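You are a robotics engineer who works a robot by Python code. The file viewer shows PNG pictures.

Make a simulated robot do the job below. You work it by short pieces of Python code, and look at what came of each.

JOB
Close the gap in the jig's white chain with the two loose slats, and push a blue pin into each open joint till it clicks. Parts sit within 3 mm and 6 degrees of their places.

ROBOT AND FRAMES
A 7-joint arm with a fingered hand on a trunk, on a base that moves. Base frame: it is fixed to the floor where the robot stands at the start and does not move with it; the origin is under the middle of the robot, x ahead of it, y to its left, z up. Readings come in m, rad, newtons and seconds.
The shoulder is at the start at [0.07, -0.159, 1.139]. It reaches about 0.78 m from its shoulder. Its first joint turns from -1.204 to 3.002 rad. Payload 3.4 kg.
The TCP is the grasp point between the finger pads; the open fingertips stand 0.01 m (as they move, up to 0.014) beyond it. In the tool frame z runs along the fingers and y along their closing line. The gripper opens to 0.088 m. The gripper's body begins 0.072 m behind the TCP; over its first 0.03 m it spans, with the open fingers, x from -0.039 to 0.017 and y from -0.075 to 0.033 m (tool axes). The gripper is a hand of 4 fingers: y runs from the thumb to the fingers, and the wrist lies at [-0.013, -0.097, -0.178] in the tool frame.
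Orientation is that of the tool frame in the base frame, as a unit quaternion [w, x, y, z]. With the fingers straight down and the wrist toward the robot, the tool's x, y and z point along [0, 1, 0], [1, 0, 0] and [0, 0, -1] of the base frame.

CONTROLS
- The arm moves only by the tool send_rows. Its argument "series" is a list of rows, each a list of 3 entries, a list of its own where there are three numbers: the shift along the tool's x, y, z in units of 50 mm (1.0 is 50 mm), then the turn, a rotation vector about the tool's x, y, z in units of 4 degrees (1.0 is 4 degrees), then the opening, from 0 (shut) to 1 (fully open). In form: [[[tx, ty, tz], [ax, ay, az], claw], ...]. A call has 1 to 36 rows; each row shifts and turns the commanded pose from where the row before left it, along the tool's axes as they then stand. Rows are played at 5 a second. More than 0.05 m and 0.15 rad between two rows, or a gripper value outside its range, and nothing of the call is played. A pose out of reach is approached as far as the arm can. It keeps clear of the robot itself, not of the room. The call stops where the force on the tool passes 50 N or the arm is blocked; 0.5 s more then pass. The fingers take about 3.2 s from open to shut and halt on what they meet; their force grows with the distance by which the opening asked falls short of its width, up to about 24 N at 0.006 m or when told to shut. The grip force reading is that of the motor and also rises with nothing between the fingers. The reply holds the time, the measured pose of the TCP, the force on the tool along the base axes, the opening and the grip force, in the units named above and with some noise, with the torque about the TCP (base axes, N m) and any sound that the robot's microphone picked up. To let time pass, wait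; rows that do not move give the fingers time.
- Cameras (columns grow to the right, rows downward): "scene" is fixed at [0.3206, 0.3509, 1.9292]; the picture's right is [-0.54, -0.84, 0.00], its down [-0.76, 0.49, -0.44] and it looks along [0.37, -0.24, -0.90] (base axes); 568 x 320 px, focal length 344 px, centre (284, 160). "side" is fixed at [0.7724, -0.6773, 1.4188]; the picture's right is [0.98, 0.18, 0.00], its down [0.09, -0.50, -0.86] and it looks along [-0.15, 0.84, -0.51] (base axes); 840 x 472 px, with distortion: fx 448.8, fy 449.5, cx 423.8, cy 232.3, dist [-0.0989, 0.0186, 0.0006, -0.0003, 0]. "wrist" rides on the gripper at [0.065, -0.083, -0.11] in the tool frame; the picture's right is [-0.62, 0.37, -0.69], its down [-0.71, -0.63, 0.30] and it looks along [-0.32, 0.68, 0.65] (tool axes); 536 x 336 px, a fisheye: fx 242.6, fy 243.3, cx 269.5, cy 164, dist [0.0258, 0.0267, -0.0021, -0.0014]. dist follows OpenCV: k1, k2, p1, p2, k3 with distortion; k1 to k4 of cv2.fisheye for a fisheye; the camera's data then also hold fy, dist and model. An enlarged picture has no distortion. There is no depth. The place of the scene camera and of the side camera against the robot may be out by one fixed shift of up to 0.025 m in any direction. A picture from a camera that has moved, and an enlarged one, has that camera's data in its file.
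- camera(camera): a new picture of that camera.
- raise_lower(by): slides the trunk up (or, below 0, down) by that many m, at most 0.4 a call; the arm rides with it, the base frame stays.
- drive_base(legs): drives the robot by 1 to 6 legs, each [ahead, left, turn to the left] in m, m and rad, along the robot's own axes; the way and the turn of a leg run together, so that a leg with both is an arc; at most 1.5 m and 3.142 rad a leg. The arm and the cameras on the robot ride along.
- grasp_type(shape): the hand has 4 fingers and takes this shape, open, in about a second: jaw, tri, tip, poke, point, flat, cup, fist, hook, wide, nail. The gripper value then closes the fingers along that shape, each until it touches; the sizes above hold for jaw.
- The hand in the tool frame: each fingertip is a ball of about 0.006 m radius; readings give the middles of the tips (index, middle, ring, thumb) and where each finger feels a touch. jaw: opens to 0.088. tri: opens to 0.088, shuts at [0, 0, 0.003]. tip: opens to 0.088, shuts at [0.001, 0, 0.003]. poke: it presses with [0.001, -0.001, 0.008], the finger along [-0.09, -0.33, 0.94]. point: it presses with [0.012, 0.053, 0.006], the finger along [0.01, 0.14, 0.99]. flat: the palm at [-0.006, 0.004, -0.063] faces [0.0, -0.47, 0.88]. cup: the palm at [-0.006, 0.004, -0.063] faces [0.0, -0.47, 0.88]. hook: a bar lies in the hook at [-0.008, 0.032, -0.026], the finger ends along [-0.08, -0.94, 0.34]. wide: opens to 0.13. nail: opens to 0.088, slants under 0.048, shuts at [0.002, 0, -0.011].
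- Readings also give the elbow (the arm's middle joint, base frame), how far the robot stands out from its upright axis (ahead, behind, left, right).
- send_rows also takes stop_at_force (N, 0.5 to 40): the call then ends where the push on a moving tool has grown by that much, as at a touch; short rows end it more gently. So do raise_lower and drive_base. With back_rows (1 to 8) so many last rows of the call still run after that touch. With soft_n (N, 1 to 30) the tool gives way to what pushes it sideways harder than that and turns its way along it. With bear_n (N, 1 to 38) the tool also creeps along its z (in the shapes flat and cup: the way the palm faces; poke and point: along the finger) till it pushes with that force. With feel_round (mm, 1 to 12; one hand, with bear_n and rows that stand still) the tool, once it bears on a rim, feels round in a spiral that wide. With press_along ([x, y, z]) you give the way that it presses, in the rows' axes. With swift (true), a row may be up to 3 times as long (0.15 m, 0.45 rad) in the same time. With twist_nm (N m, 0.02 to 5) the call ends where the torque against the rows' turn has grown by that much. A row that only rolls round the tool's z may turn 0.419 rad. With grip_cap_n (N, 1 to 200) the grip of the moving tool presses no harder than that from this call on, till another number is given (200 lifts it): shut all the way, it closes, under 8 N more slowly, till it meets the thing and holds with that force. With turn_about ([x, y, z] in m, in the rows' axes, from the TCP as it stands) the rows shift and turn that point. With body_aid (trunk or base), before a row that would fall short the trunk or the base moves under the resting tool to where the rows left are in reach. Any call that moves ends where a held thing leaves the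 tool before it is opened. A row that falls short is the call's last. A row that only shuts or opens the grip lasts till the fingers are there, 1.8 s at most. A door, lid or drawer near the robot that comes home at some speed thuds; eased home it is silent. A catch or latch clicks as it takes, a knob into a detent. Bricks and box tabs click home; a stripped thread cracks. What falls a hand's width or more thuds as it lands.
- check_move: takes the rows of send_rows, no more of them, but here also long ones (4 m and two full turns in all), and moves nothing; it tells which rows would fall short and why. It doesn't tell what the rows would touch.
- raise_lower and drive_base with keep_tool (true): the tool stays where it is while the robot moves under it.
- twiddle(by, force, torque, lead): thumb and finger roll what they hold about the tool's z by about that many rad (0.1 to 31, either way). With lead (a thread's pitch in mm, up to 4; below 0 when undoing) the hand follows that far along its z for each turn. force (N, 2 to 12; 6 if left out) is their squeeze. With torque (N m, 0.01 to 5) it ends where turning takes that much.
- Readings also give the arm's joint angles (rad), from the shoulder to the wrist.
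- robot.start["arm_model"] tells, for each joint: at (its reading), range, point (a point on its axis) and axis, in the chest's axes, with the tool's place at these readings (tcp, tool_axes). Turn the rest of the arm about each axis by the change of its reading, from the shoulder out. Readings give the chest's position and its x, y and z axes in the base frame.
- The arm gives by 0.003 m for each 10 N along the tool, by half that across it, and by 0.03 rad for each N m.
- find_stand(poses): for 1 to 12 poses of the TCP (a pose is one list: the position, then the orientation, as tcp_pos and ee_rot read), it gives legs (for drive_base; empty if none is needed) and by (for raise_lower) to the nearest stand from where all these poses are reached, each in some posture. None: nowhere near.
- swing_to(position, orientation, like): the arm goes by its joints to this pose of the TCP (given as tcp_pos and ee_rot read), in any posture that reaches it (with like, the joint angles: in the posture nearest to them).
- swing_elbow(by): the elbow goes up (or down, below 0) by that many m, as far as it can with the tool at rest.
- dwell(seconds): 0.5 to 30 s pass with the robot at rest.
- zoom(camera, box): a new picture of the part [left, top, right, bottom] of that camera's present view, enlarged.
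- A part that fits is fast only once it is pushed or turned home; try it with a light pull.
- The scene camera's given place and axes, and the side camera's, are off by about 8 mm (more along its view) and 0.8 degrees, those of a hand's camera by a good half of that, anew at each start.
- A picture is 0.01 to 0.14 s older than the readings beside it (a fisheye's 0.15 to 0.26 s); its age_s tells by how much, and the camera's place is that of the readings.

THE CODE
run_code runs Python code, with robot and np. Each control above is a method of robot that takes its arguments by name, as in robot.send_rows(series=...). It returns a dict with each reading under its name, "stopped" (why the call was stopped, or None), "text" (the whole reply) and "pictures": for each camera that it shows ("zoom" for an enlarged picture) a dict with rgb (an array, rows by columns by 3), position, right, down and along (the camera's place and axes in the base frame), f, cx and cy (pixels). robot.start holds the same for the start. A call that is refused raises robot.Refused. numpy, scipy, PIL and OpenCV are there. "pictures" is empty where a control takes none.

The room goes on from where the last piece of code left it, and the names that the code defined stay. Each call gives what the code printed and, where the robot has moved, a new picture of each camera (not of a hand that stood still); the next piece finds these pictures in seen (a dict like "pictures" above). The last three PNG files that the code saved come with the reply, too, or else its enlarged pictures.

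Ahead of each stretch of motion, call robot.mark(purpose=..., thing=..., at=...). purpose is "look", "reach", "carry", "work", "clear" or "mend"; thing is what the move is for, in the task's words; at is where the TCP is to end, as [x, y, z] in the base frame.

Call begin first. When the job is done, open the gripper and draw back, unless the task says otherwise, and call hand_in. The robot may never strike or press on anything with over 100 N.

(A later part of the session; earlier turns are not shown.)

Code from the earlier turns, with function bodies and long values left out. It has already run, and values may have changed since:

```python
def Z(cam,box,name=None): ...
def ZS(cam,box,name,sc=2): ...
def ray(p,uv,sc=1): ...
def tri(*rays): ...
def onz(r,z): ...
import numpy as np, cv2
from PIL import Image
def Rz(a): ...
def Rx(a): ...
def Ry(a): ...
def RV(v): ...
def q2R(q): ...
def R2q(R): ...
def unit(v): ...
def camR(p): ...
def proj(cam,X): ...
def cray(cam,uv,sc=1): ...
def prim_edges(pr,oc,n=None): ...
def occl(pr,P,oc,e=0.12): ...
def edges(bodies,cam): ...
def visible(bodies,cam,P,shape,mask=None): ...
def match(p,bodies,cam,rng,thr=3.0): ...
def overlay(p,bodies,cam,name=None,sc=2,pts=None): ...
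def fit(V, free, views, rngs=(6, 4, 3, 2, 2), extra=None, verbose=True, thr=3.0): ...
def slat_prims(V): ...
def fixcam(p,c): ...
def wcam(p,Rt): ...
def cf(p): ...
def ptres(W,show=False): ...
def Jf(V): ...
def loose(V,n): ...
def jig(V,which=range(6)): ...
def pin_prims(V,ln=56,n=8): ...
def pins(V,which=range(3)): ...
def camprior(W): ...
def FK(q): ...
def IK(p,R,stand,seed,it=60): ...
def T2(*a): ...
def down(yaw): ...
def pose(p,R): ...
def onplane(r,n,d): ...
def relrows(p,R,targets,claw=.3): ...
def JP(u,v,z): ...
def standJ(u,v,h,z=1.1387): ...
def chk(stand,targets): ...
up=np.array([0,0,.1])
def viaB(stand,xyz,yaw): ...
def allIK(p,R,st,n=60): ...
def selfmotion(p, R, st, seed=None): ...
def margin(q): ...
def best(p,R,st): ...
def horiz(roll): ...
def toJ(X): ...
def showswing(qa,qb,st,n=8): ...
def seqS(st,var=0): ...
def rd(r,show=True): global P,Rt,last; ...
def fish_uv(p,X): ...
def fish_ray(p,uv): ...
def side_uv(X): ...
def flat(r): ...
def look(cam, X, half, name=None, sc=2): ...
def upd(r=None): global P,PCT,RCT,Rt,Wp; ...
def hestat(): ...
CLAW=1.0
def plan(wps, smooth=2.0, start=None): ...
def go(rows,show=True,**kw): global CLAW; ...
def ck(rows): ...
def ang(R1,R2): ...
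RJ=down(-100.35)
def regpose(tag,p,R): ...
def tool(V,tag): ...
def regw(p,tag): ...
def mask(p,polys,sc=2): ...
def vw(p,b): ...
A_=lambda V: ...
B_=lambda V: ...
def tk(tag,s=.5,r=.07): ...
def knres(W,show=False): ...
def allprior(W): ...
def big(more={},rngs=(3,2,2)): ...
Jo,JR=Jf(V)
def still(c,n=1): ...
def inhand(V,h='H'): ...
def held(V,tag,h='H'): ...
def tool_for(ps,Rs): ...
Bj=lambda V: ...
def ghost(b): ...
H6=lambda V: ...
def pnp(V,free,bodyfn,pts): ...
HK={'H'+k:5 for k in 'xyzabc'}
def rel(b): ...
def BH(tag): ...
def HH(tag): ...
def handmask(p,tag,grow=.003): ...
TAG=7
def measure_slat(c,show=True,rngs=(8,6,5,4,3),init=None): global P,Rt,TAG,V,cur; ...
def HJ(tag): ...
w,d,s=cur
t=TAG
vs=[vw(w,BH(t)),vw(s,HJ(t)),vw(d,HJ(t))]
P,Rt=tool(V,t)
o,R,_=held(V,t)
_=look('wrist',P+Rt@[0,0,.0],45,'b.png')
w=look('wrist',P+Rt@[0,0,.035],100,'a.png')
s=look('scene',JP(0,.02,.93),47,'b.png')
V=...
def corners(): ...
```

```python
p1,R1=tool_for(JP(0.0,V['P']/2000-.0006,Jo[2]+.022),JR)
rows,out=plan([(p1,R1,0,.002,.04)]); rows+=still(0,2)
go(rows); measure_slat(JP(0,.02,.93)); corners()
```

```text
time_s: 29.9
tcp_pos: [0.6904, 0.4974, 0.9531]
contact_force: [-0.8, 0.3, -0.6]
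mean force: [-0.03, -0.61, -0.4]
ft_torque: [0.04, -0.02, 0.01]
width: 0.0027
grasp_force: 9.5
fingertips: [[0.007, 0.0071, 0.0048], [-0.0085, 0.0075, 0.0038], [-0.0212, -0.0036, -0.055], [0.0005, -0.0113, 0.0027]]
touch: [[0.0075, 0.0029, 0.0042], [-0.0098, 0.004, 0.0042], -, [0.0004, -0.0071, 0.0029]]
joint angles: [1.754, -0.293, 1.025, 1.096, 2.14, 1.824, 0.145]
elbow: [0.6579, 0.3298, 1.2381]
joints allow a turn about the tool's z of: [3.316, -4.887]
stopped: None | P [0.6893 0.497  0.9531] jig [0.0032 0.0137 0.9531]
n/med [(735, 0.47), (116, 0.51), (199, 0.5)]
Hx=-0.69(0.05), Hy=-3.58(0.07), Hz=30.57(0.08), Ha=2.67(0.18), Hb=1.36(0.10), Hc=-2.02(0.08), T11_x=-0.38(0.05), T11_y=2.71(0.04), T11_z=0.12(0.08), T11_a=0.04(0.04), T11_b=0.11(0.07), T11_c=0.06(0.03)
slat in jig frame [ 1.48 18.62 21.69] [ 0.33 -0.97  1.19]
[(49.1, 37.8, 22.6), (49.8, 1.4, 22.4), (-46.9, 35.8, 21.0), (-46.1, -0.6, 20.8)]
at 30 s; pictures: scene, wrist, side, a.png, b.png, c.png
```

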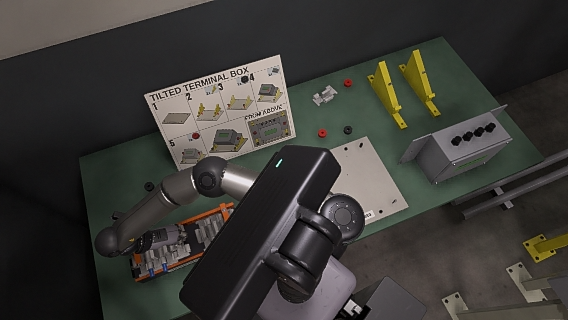

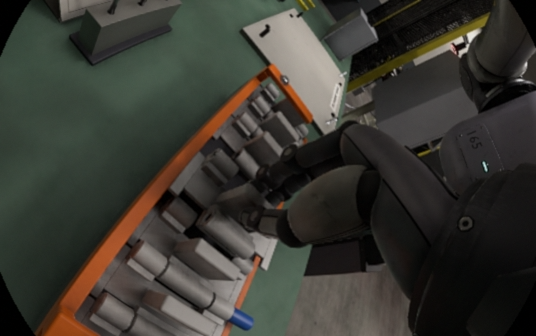

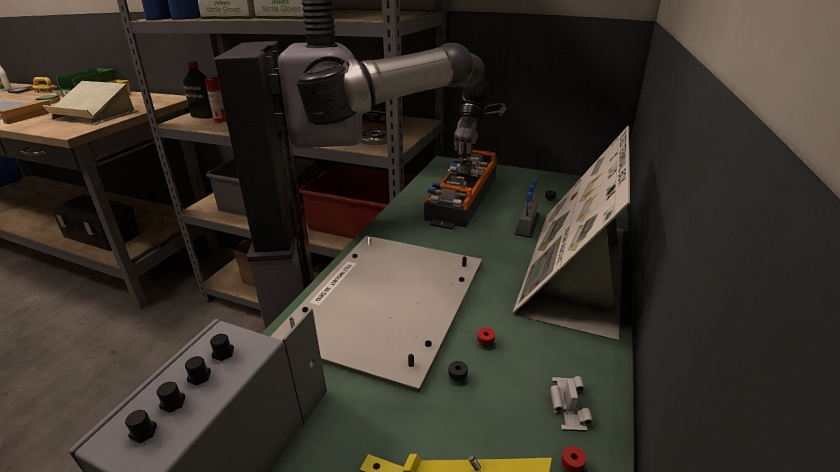

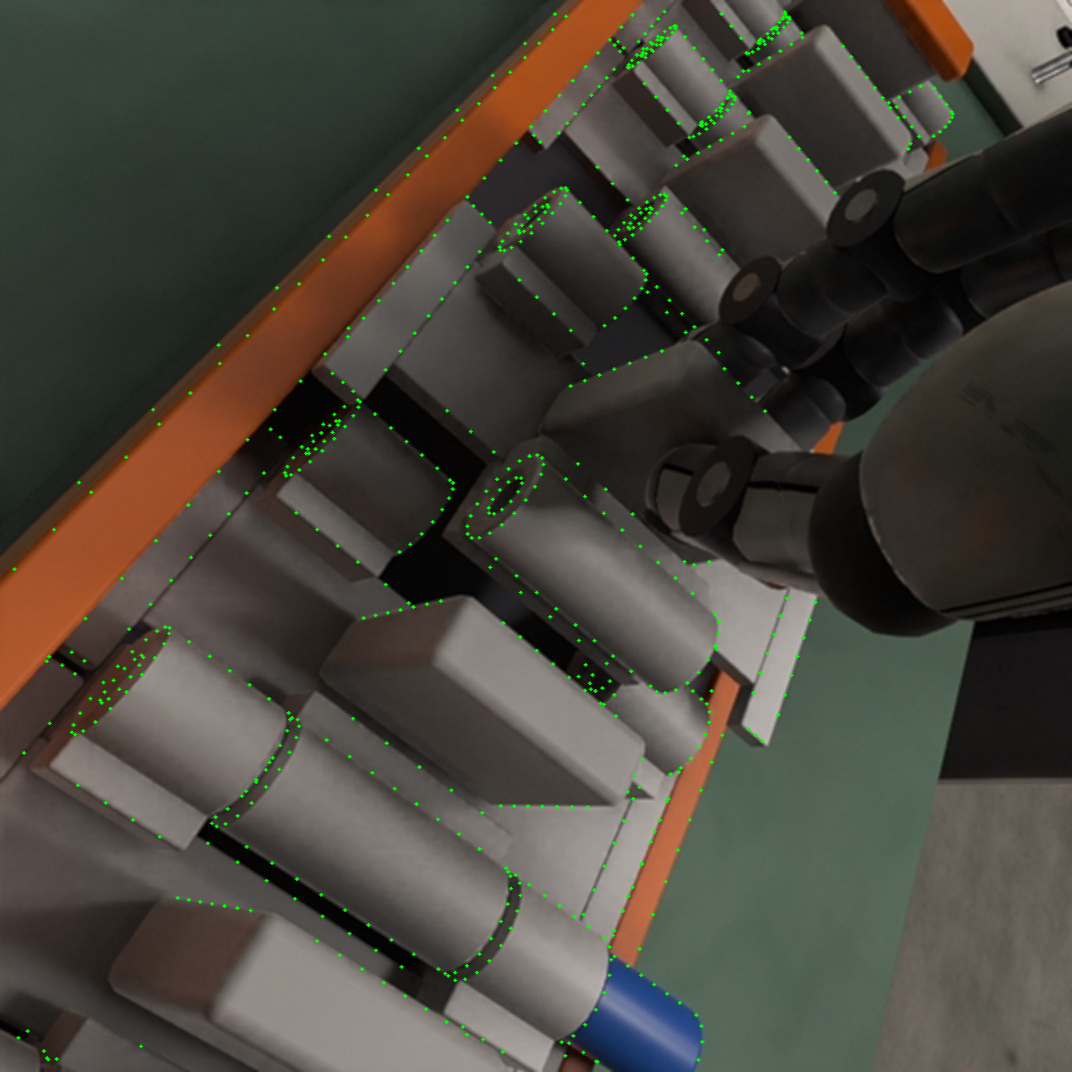

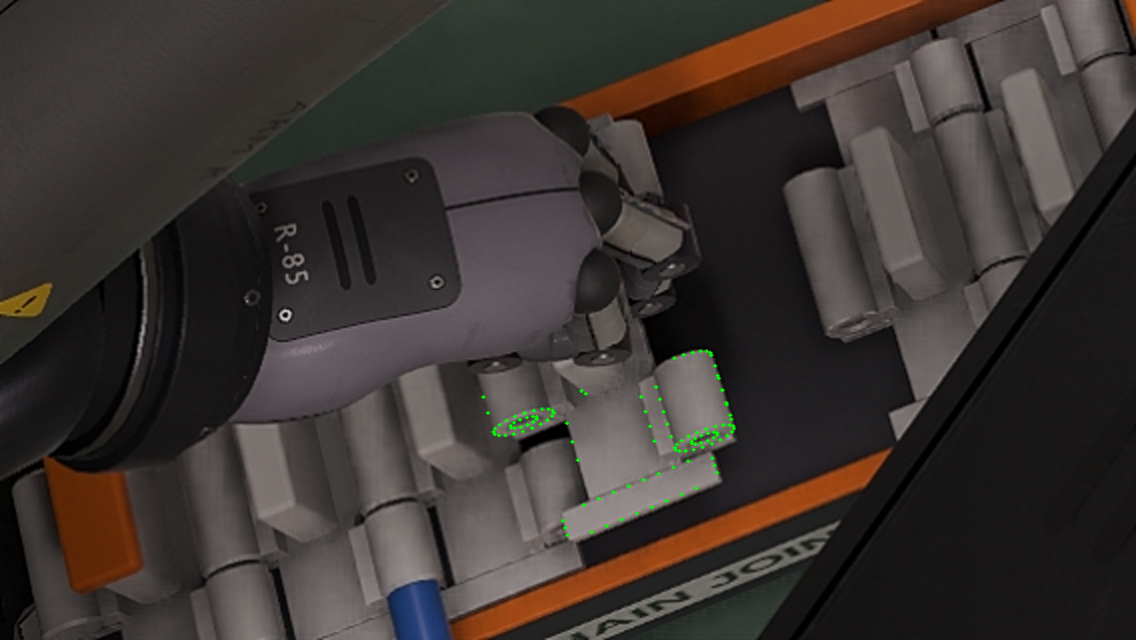

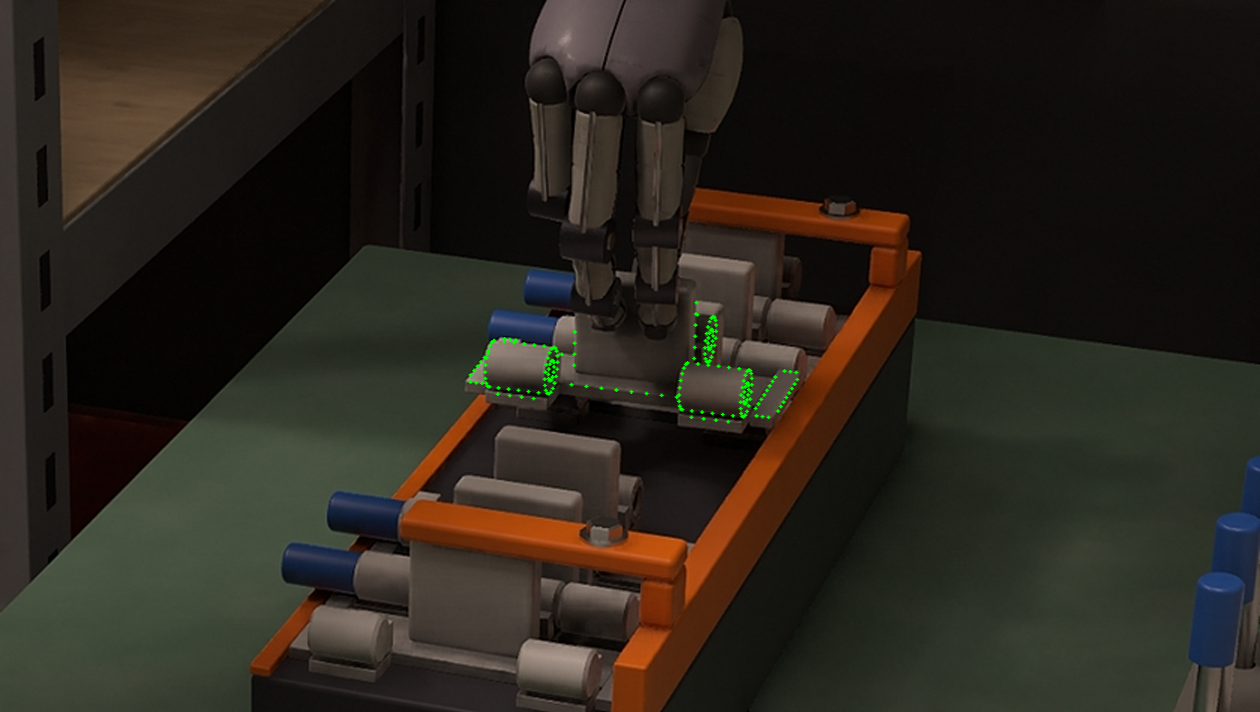

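```python
p1,R1=tool_for(JP(0.0,V['P']/2000-.0006,Jo[2]+.022),JR)
rows,out=plan([(p1,R1,0,.001,.02),(p1-[0,0,.015],R1,0,.0035)],smooth=1.); rows+=still(0,2)
go(rows,stop_at_force=4); measure_slat(JP(0,.02,.93)); corners()
```

```text
time_s: 31.9
tcp_pos: [0.6883, 0.4981, 0.9372]
contact_force: [0.2, 0.4, -0.9]
mean force: [0.02, 0.08, -0.56]
ft_torque: [0.0, -0.02, 0.0]
width: 0.0025
grasp_force: 9.2
fingertips: [[0.007, 0.0071, 0.0048], [-0.0085, 0.0075, 0.0038], [-0.0212, -0.0036, -0.055], [0.0005, -0.0113, 0.0027]]
touch: [[0.0069, 0.0028, 0.0044], [-0.0083, 0.0031, 0.0046], -, [-0.0006, -0.0071, 0.0034]]
joint angles: [1.709, -0.305, 1.009, 1.061, 2.138, 1.813, 0.145]
elbow: [0.6578, 0.336, 1.2255]
joints allow a turn about the tool's z of: [3.316, -6.283]
stopped: None | P [0.6869 0.4961 0.9371] jig [0.001  0.0124 0.9371]
n/med [(630, 0.49), (108, 0.48), (171, 0.26)]
Hx=-0.53(0.05), Hy=-3.37(0.08), Hz=30.62(0.08), Ha=1.43(0.18), Hb=0.96(0.10), Hc=0.42(0.08), T12_x=-0.38(0.04), T12_y=3.28(0.03), T12_z=0.56(0.07), T12_a=0.02(0.04), T12_b=0.12(0.07), T12_c=-0.02(0.03)
slat in jig frame [-1.06 17.49  6.07] [-1.34  0.25 -2.46]
[(47.7, 33.6, 5.5), (46.1, -2.8, 6.3), (-48.2, 37.7, 5.8), (-49.8, 1.4, 6.7)]
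at 32 s; pictures: scene, wrist, side, a.png, b.png, c.png
```

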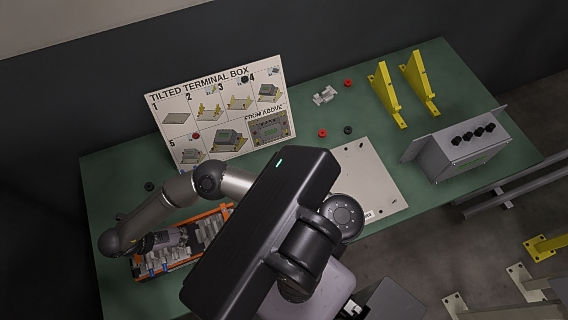

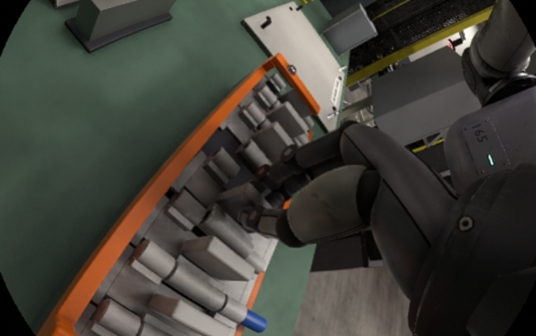

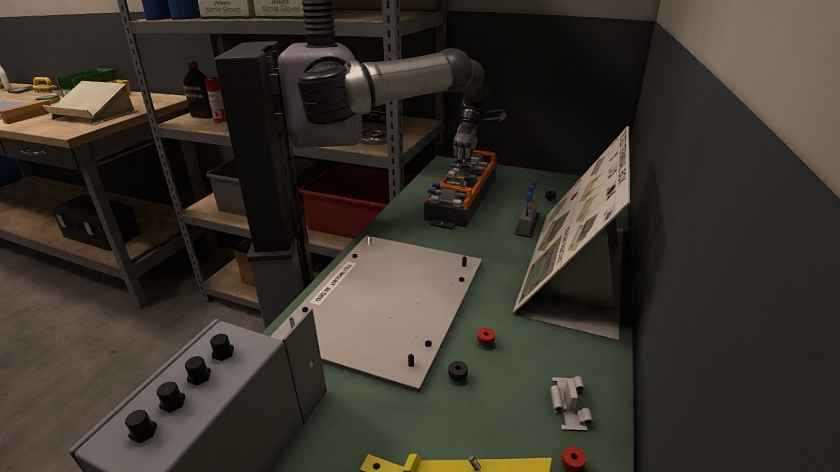

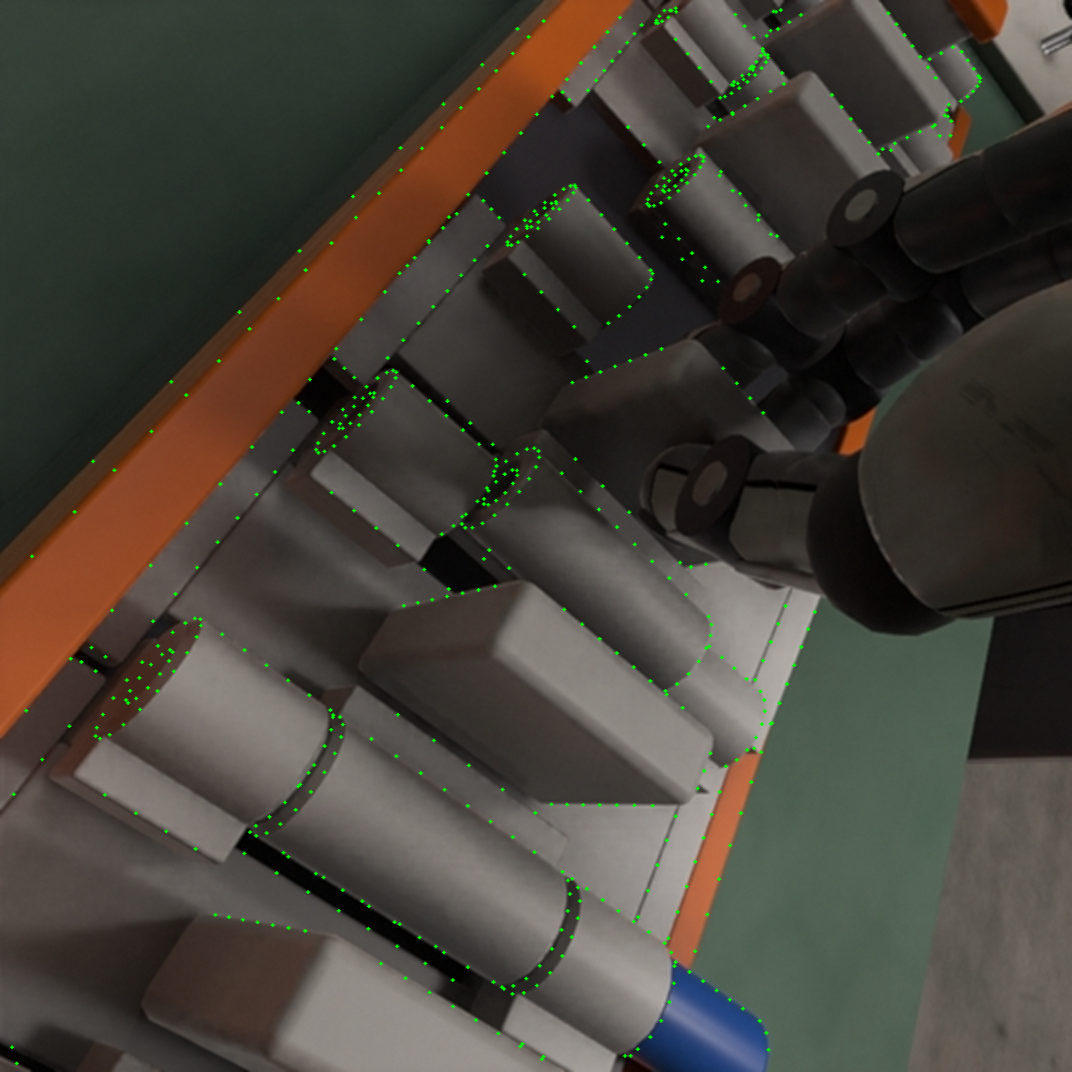

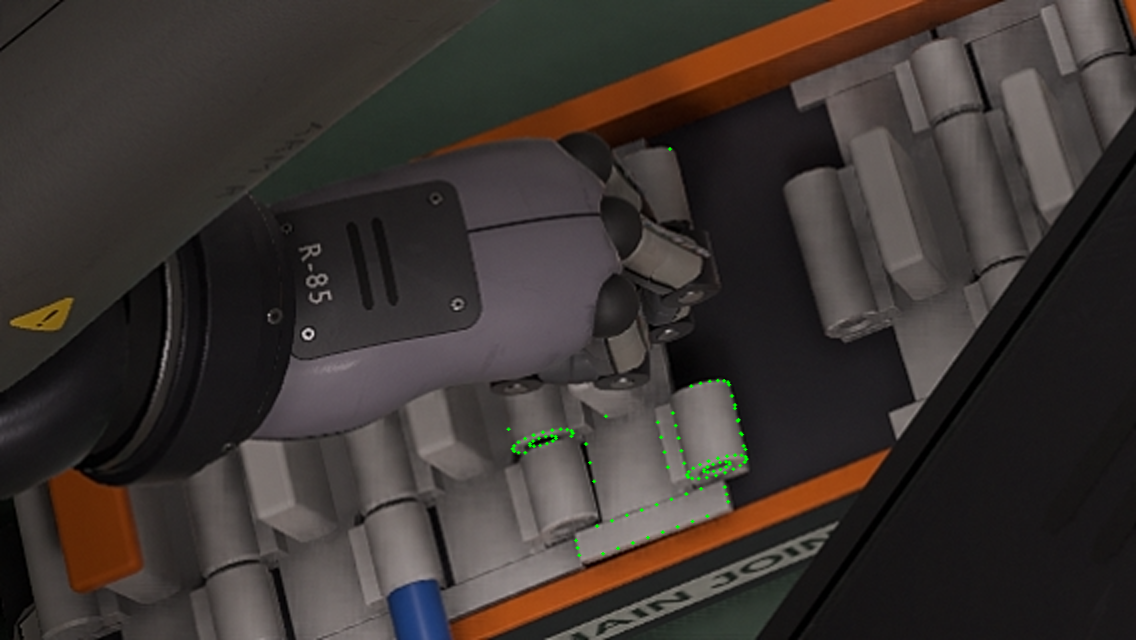

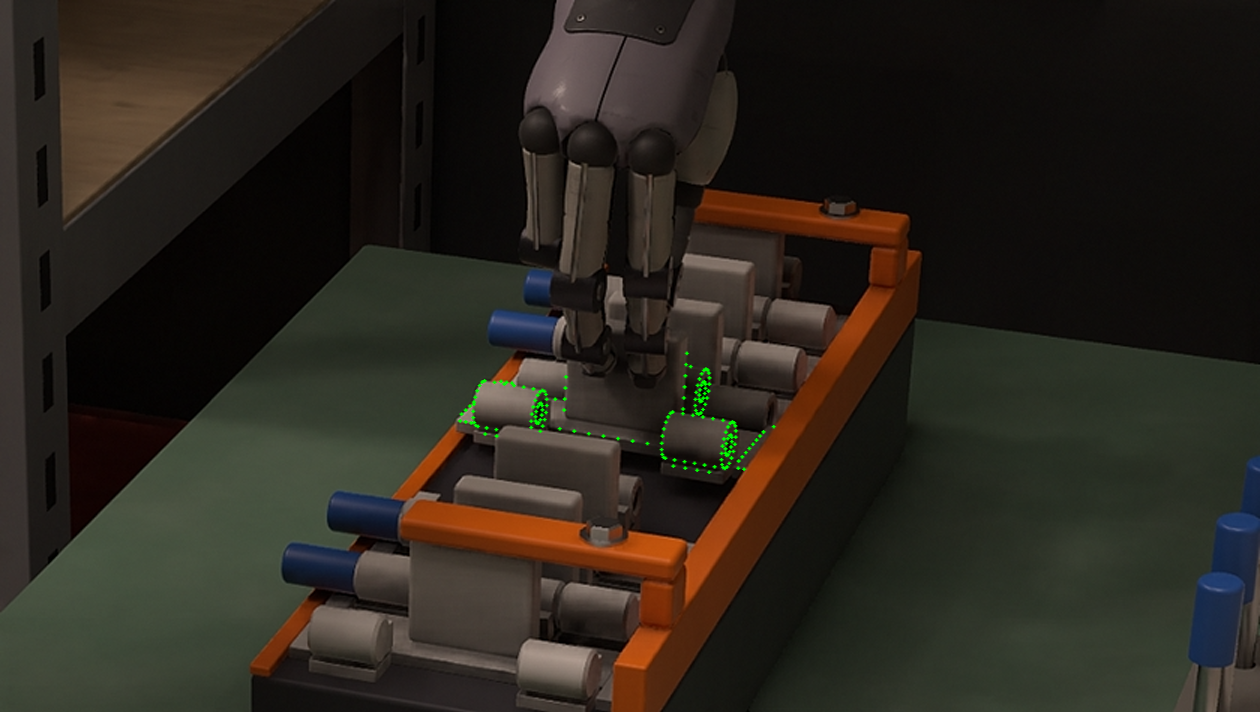

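```python
p1,R1=tool_for(JP(0.0006,V['P']/2000-.0001,Jo[2]+.0055),JR@Rz(-.3))
rows,out=plan([(p1,R1,0,.001,.02),(p1-[0,0,.0062],R1,0,.002)],smooth=1.); rows+=still(0,3)
go(rows,stop_at_force=5); measure_slat(JP(0,.02,.93)); corners()
```

```text
time_s: 34.1
tcp_pos: [0.6896, 0.4994, 0.9318]
contact_force: [-0.5, -0.2, -0.7]
mean force: [0.07, -0.01, -0.23]
ft_torque: [0.02, 0.0, -0.04]
width: 0.0029
grasp_force: 9.2
fingertips: [[0.007, 0.0071, 0.0048], [-0.0085, 0.0075, 0.0038], [-0.0212, -0.0036, -0.055], [0.0005, -0.0113, 0.0027]]
touch: [[0.0069, 0.0024, 0.0044], [-0.0078, 0.0029, 0.0046], -, [0.0002, -0.0058, 0.0035]]
joint angles: [1.707, -0.3, 1.004, 1.08, 2.114, 1.784, 0.119]
elbow: [0.6604, 0.3361, 1.2251]
joints allow a turn about the tool's z of: [3.316, -6.283]
stopped: None | P [0.6898 0.499  0.9311] jig [0.0033 0.0158 0.9311]
n/med [(594, 0.49), (104, 0.26), (144, 0.32)]
Hx=-0.81(0.05), Hy=-3.52(0.08), Hz=30.46(0.08), Ha=1.56(0.20), Hb=1.02(0.11), Hc=-0.71(0.09), T13_x=-1.51(0.03), T13_y=1.48(0.03), T13_z=0.38(0.07), T13_a=-0.05(0.04), T13_b=0.00(0.07), T13_c=0.06(0.03)
slat in jig frame [ 0.12 19.62  0.14] [-0.05  0.21  0.84]
[(47.8, 38.5, -0.0), (48.4, 2.1, -0.0), (-48.1, 37.1, 0.3), (-47.6, 0.7, 0.3)]
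at 34 s; pictures: scene, wrist, side, a.png, b.png, c.png
```

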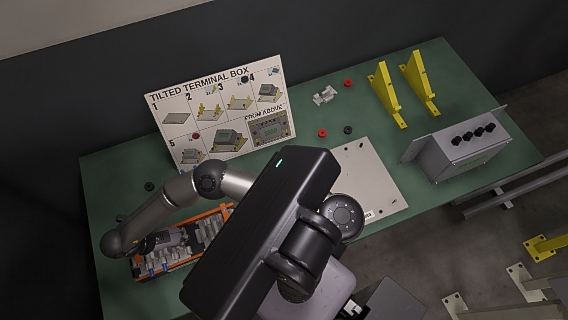

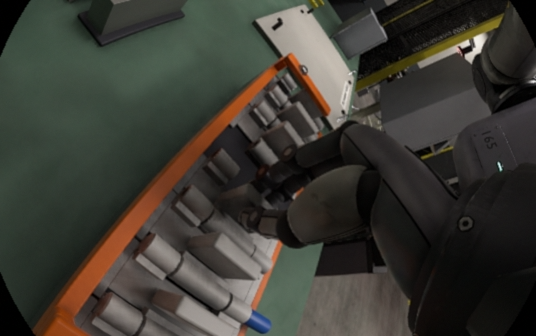

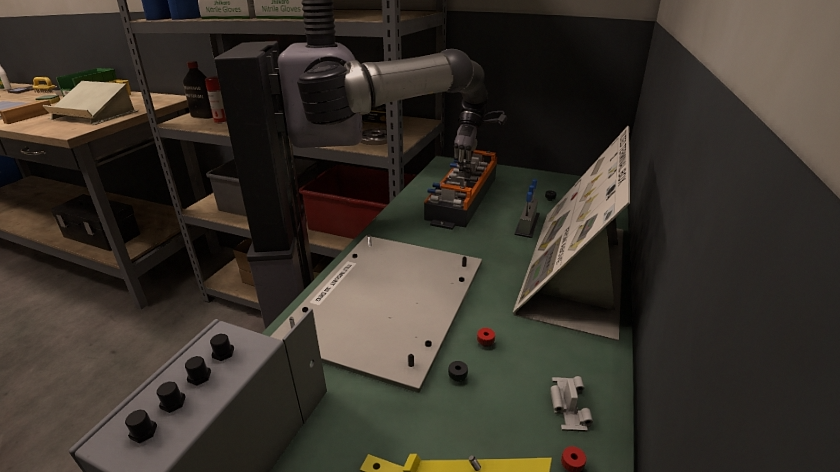

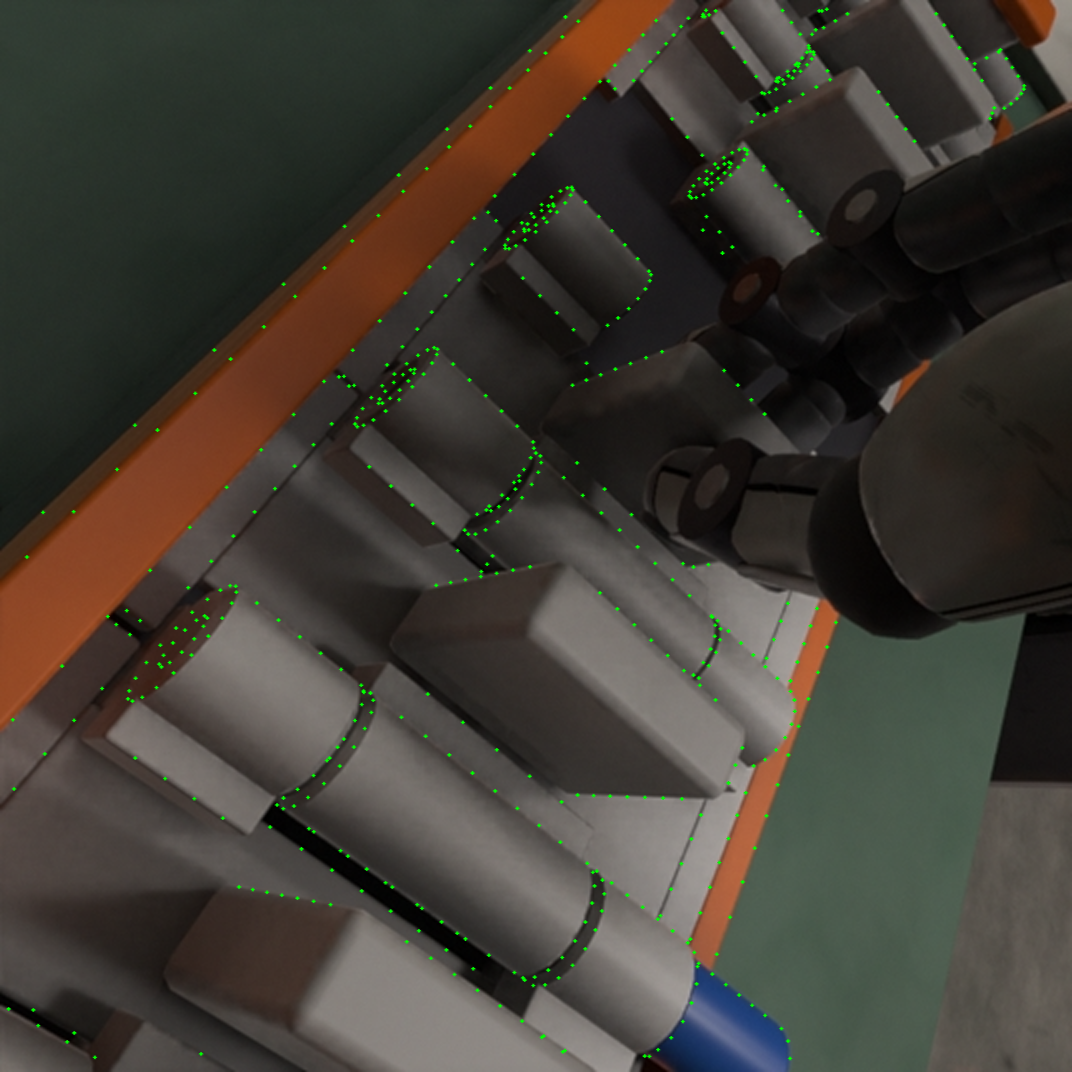

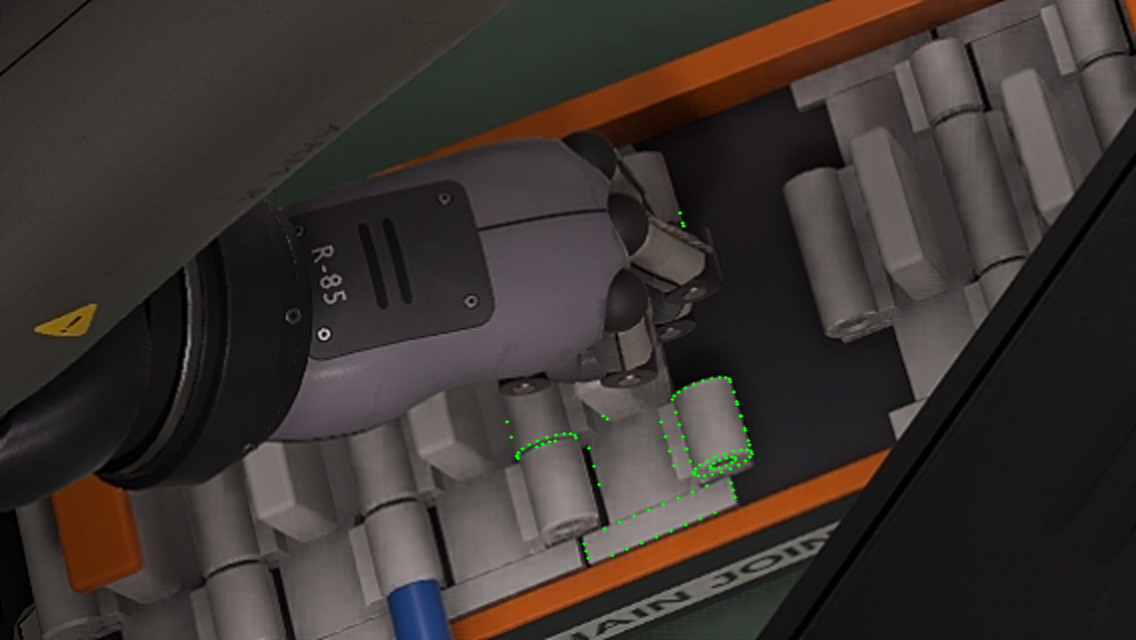

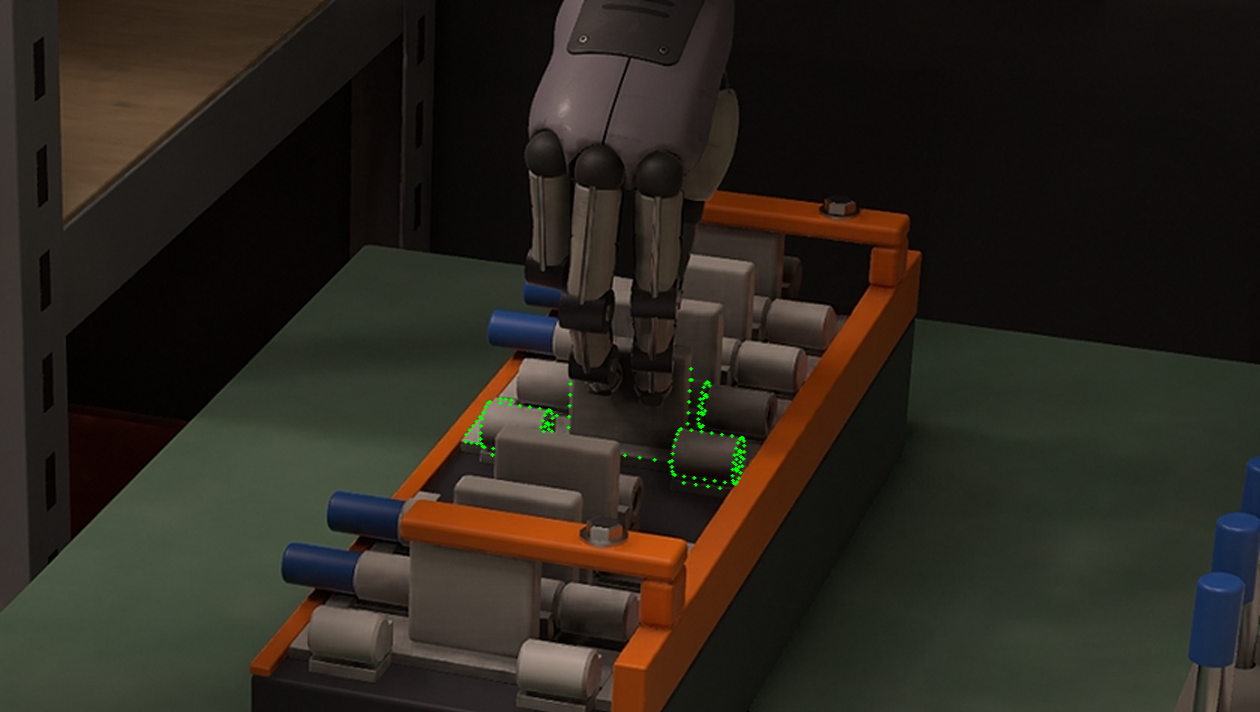

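```python
gB=loose(V,'B')[0]+[0,0,.0315]; RB=down(V['Bt']-90); gB=gB+RB@[0,.0018,0]
pre=still(.19,2); CLAW_=CLAW; CLAW=.19
rows,out=plan([(P+[0,0,.035],Rt,.19,.012),(JP(.06,-.10,1.0),down(-88),.22,.035),(JP(.18,-.35,.985),down(-45),.3,.045),(gB+[-.03,.03,.06],down(0),.3,.042),(gB+[0,0,.028],RB,.3,.02)]); CLAW=CLAW_
rows=pre+rows+still(.3,2); ck(rows)
jB=JP(0,-.021,.931)
ck(rows+relrows(out[-1][0],RB,[(gB,RB),(gB+up*.5,RB),(JP(.17,-.35,1.02),down(-45)),(jB+up*.6,RJ),(jB,RJ)]))
```

```text
29 rows: every row is in reach
34 rows: every row is in reach
at 34 s; pictures: scene, wrist, side
```

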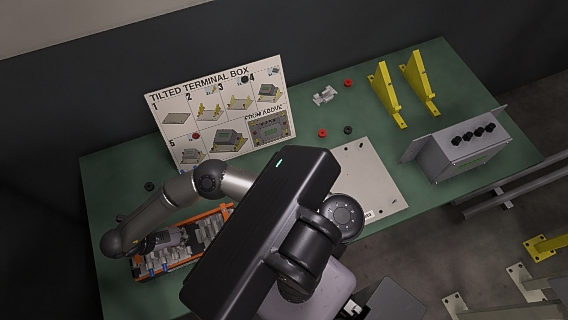

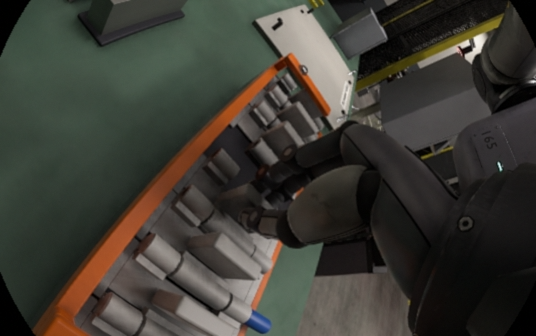

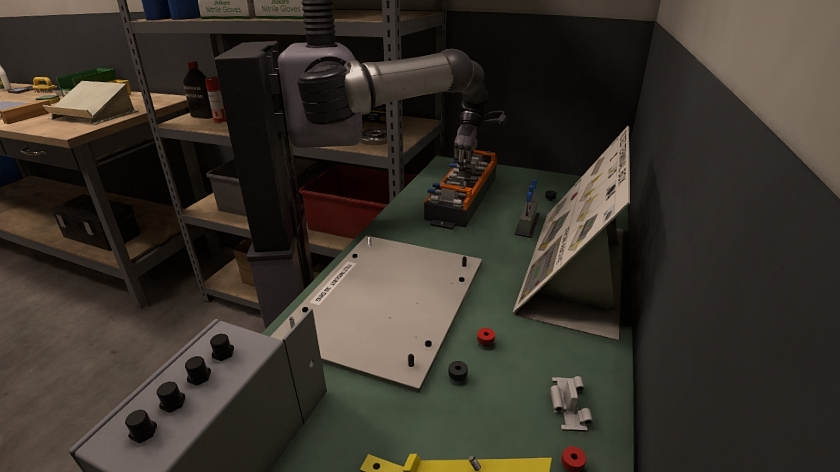

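```python
HP=np.array([[.008,.022,.003,.008],[-.008,.022,.003,.008],[0,-.022,.003,.009],[.012,.035,-.03,.01],[-.009,.04,-.03,.01],[-.028,.02,-.036,.011],[0,.015,-.08,.025],[-.02,.015,-.08,.022],[.007,-.04,-.06,.018],[-.013,-.07,-.14,.043],[-.013,-.097,-.178,.048],[.07,-.093,-.12,.028]])
def clear(out,extra=None):
    H=HP if extra is None else np.vstack([HP,extra]); res={}
    a=np.array([.233,.857]); b=np.array([.385,1.116]); d=unit(b-a); L=np.linalg.norm(b-a)
    def box(X,lo,hi): return np.linalg.norm(np.maximum(0,np.maximum(np.array(lo)-X,X-np.array(hi))))
    for k,(p,R,_) in enumerate(out):
        for h in H:
            X=toJ(p+R@h[:3]); q=np.array([X[0],X[2]])-a; s=np.clip(q@d,0,L)
            c=dict(card=np.hypot(np.linalg.norm(q-s*d),max(0,-.453-X[1],X[1]+.03)),pins=box(X,(.19,-.14,.85),(.21,-.045,.958)),clamp=min(box(X,(-.02,-.143,.9),(.06,-.123,.952)),box(X,(-.02,.123,.9),(.06,.143,.952))),
                   shelf=box(X,(-1.4,.10,0),(-.232,.6,2)),table=box(X,(-.175,-1.2,.81),(.44,.3,.852)),wall=.44-X[0])
            for n,v in c.items():
                if n not in res or v-h[3]<res[n][0]: res[n]=(round(float(v-h[3]),3),k)
    print(res)
CLAW=.19
rows,out=plan([(P+[0,0,.035],Rt,.19,.012),(JP(.06,-.10,1.0),down(-88),.22,.035),(JP(.18,-.35,.985),down(-48),.3,.045),(JP(.225,-.53,.965),down(-20),.3,.045),(gB+[-.03,.005,.055],down(2),.3,.04),(gB+[0,0,.026],RB,.3,.02)])
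rows+=still(.3,2); clear(out)
if ck(pre+rows+relrows(out[-1][0],RB,[(gB,RB)])):
    robot.mark(purpose='clear',thing='first loose slat',at=(P+[0,0,.035]).tolist())
    go(pre)
    if 'touch' not in last['text']:
        robot.mark(purpose='reach',thing='second loose slat',at=gB.tolist())
        go(rows)
        w14=regw(look('wrist',gB-[0,0,.02],75),14); overlay(w14,B_(V),cf(w14)(V),'a.png',pts=P+w14['tips']@Rt.T)
        d14=look('side',gB+[0,0,.015],90); overlay(d14,B_(V),cf(d14)(V),'b.png',1.5,pts=P+w14['tips']@Rt.T)
        s14=look('scene',JP(0,.02,.92),47,'c.png')
```

```text
{'card': (0.051, 16), 'pins': (0.093, 9), 'clamp': (0.035, 7), 'shelf': (0.176, 0), 'table': (0.045, 24), 'wall': (0.034, 24)}
30 rows: every row is in reach
time_s: 35.6
tcp_pos: [0.6896, 0.4993, 0.932]
contact_force: [-0.4, -0.1, -0.3]
mean force: [-0.29, -0.1, -0.21]
ft_torque: [-0.01, 0.01, 0.0]
width: 0.0139
grasp_force: 0.0
fingertips: [[0.0079, 0.0143, 0.0038], [-0.0081, 0.0137, 0.0032], [-0.0205, -0.0067, -0.0472], [-0.0002, -0.0152, 0.0022]]
joint angles: [1.707, -0.3, 1.005, 1.08, 2.114, 1.784, 0.119]
elbow: [0.6604, 0.3361, 1.2251]
joints allow a turn about the tool's z of: [3.316, -6.283]
stopped: None | P [0.6898 0.499  0.9313] jig [0.0033 0.0157 0.9313]
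time_s: 42.1
tcp_pos: [0.8587, -0.1494, 0.9492]
contact_force: [1.3, 0.0, 0.5]
ft_torque: [-0.01, 0.01, 0.02]
width: 0.0272
grasp_force: 0.0
fingertips: [[0.0063, 0.0189, 0.0032], [-0.0079, 0.0177, 0.0032], [-0.0205, -0.0067, -0.0472], [-0.0001, -0.0193, 0.0019]]
joint angles: [1.754, 1.854, 1.206, 1.541, 1.443, 0.738, -3.002]
elbow: [0.4739, -0.1196, 1.1822]
out of reach, approached as far as the arm can: row 21 (row 21: joint 7 at its end (1 is at the shoulder); short by 0.016 m and 0.052 rad)
joints allow a turn about the tool's z of: [2.618, 0.0]
stopped: None | P [ 0.8593 -0.1505  0.9473] jig [ 0.2889 -0.5917  0.9473]
at 42 s; pictures: scene, wrist, side, a.png, b.png, c.png
```

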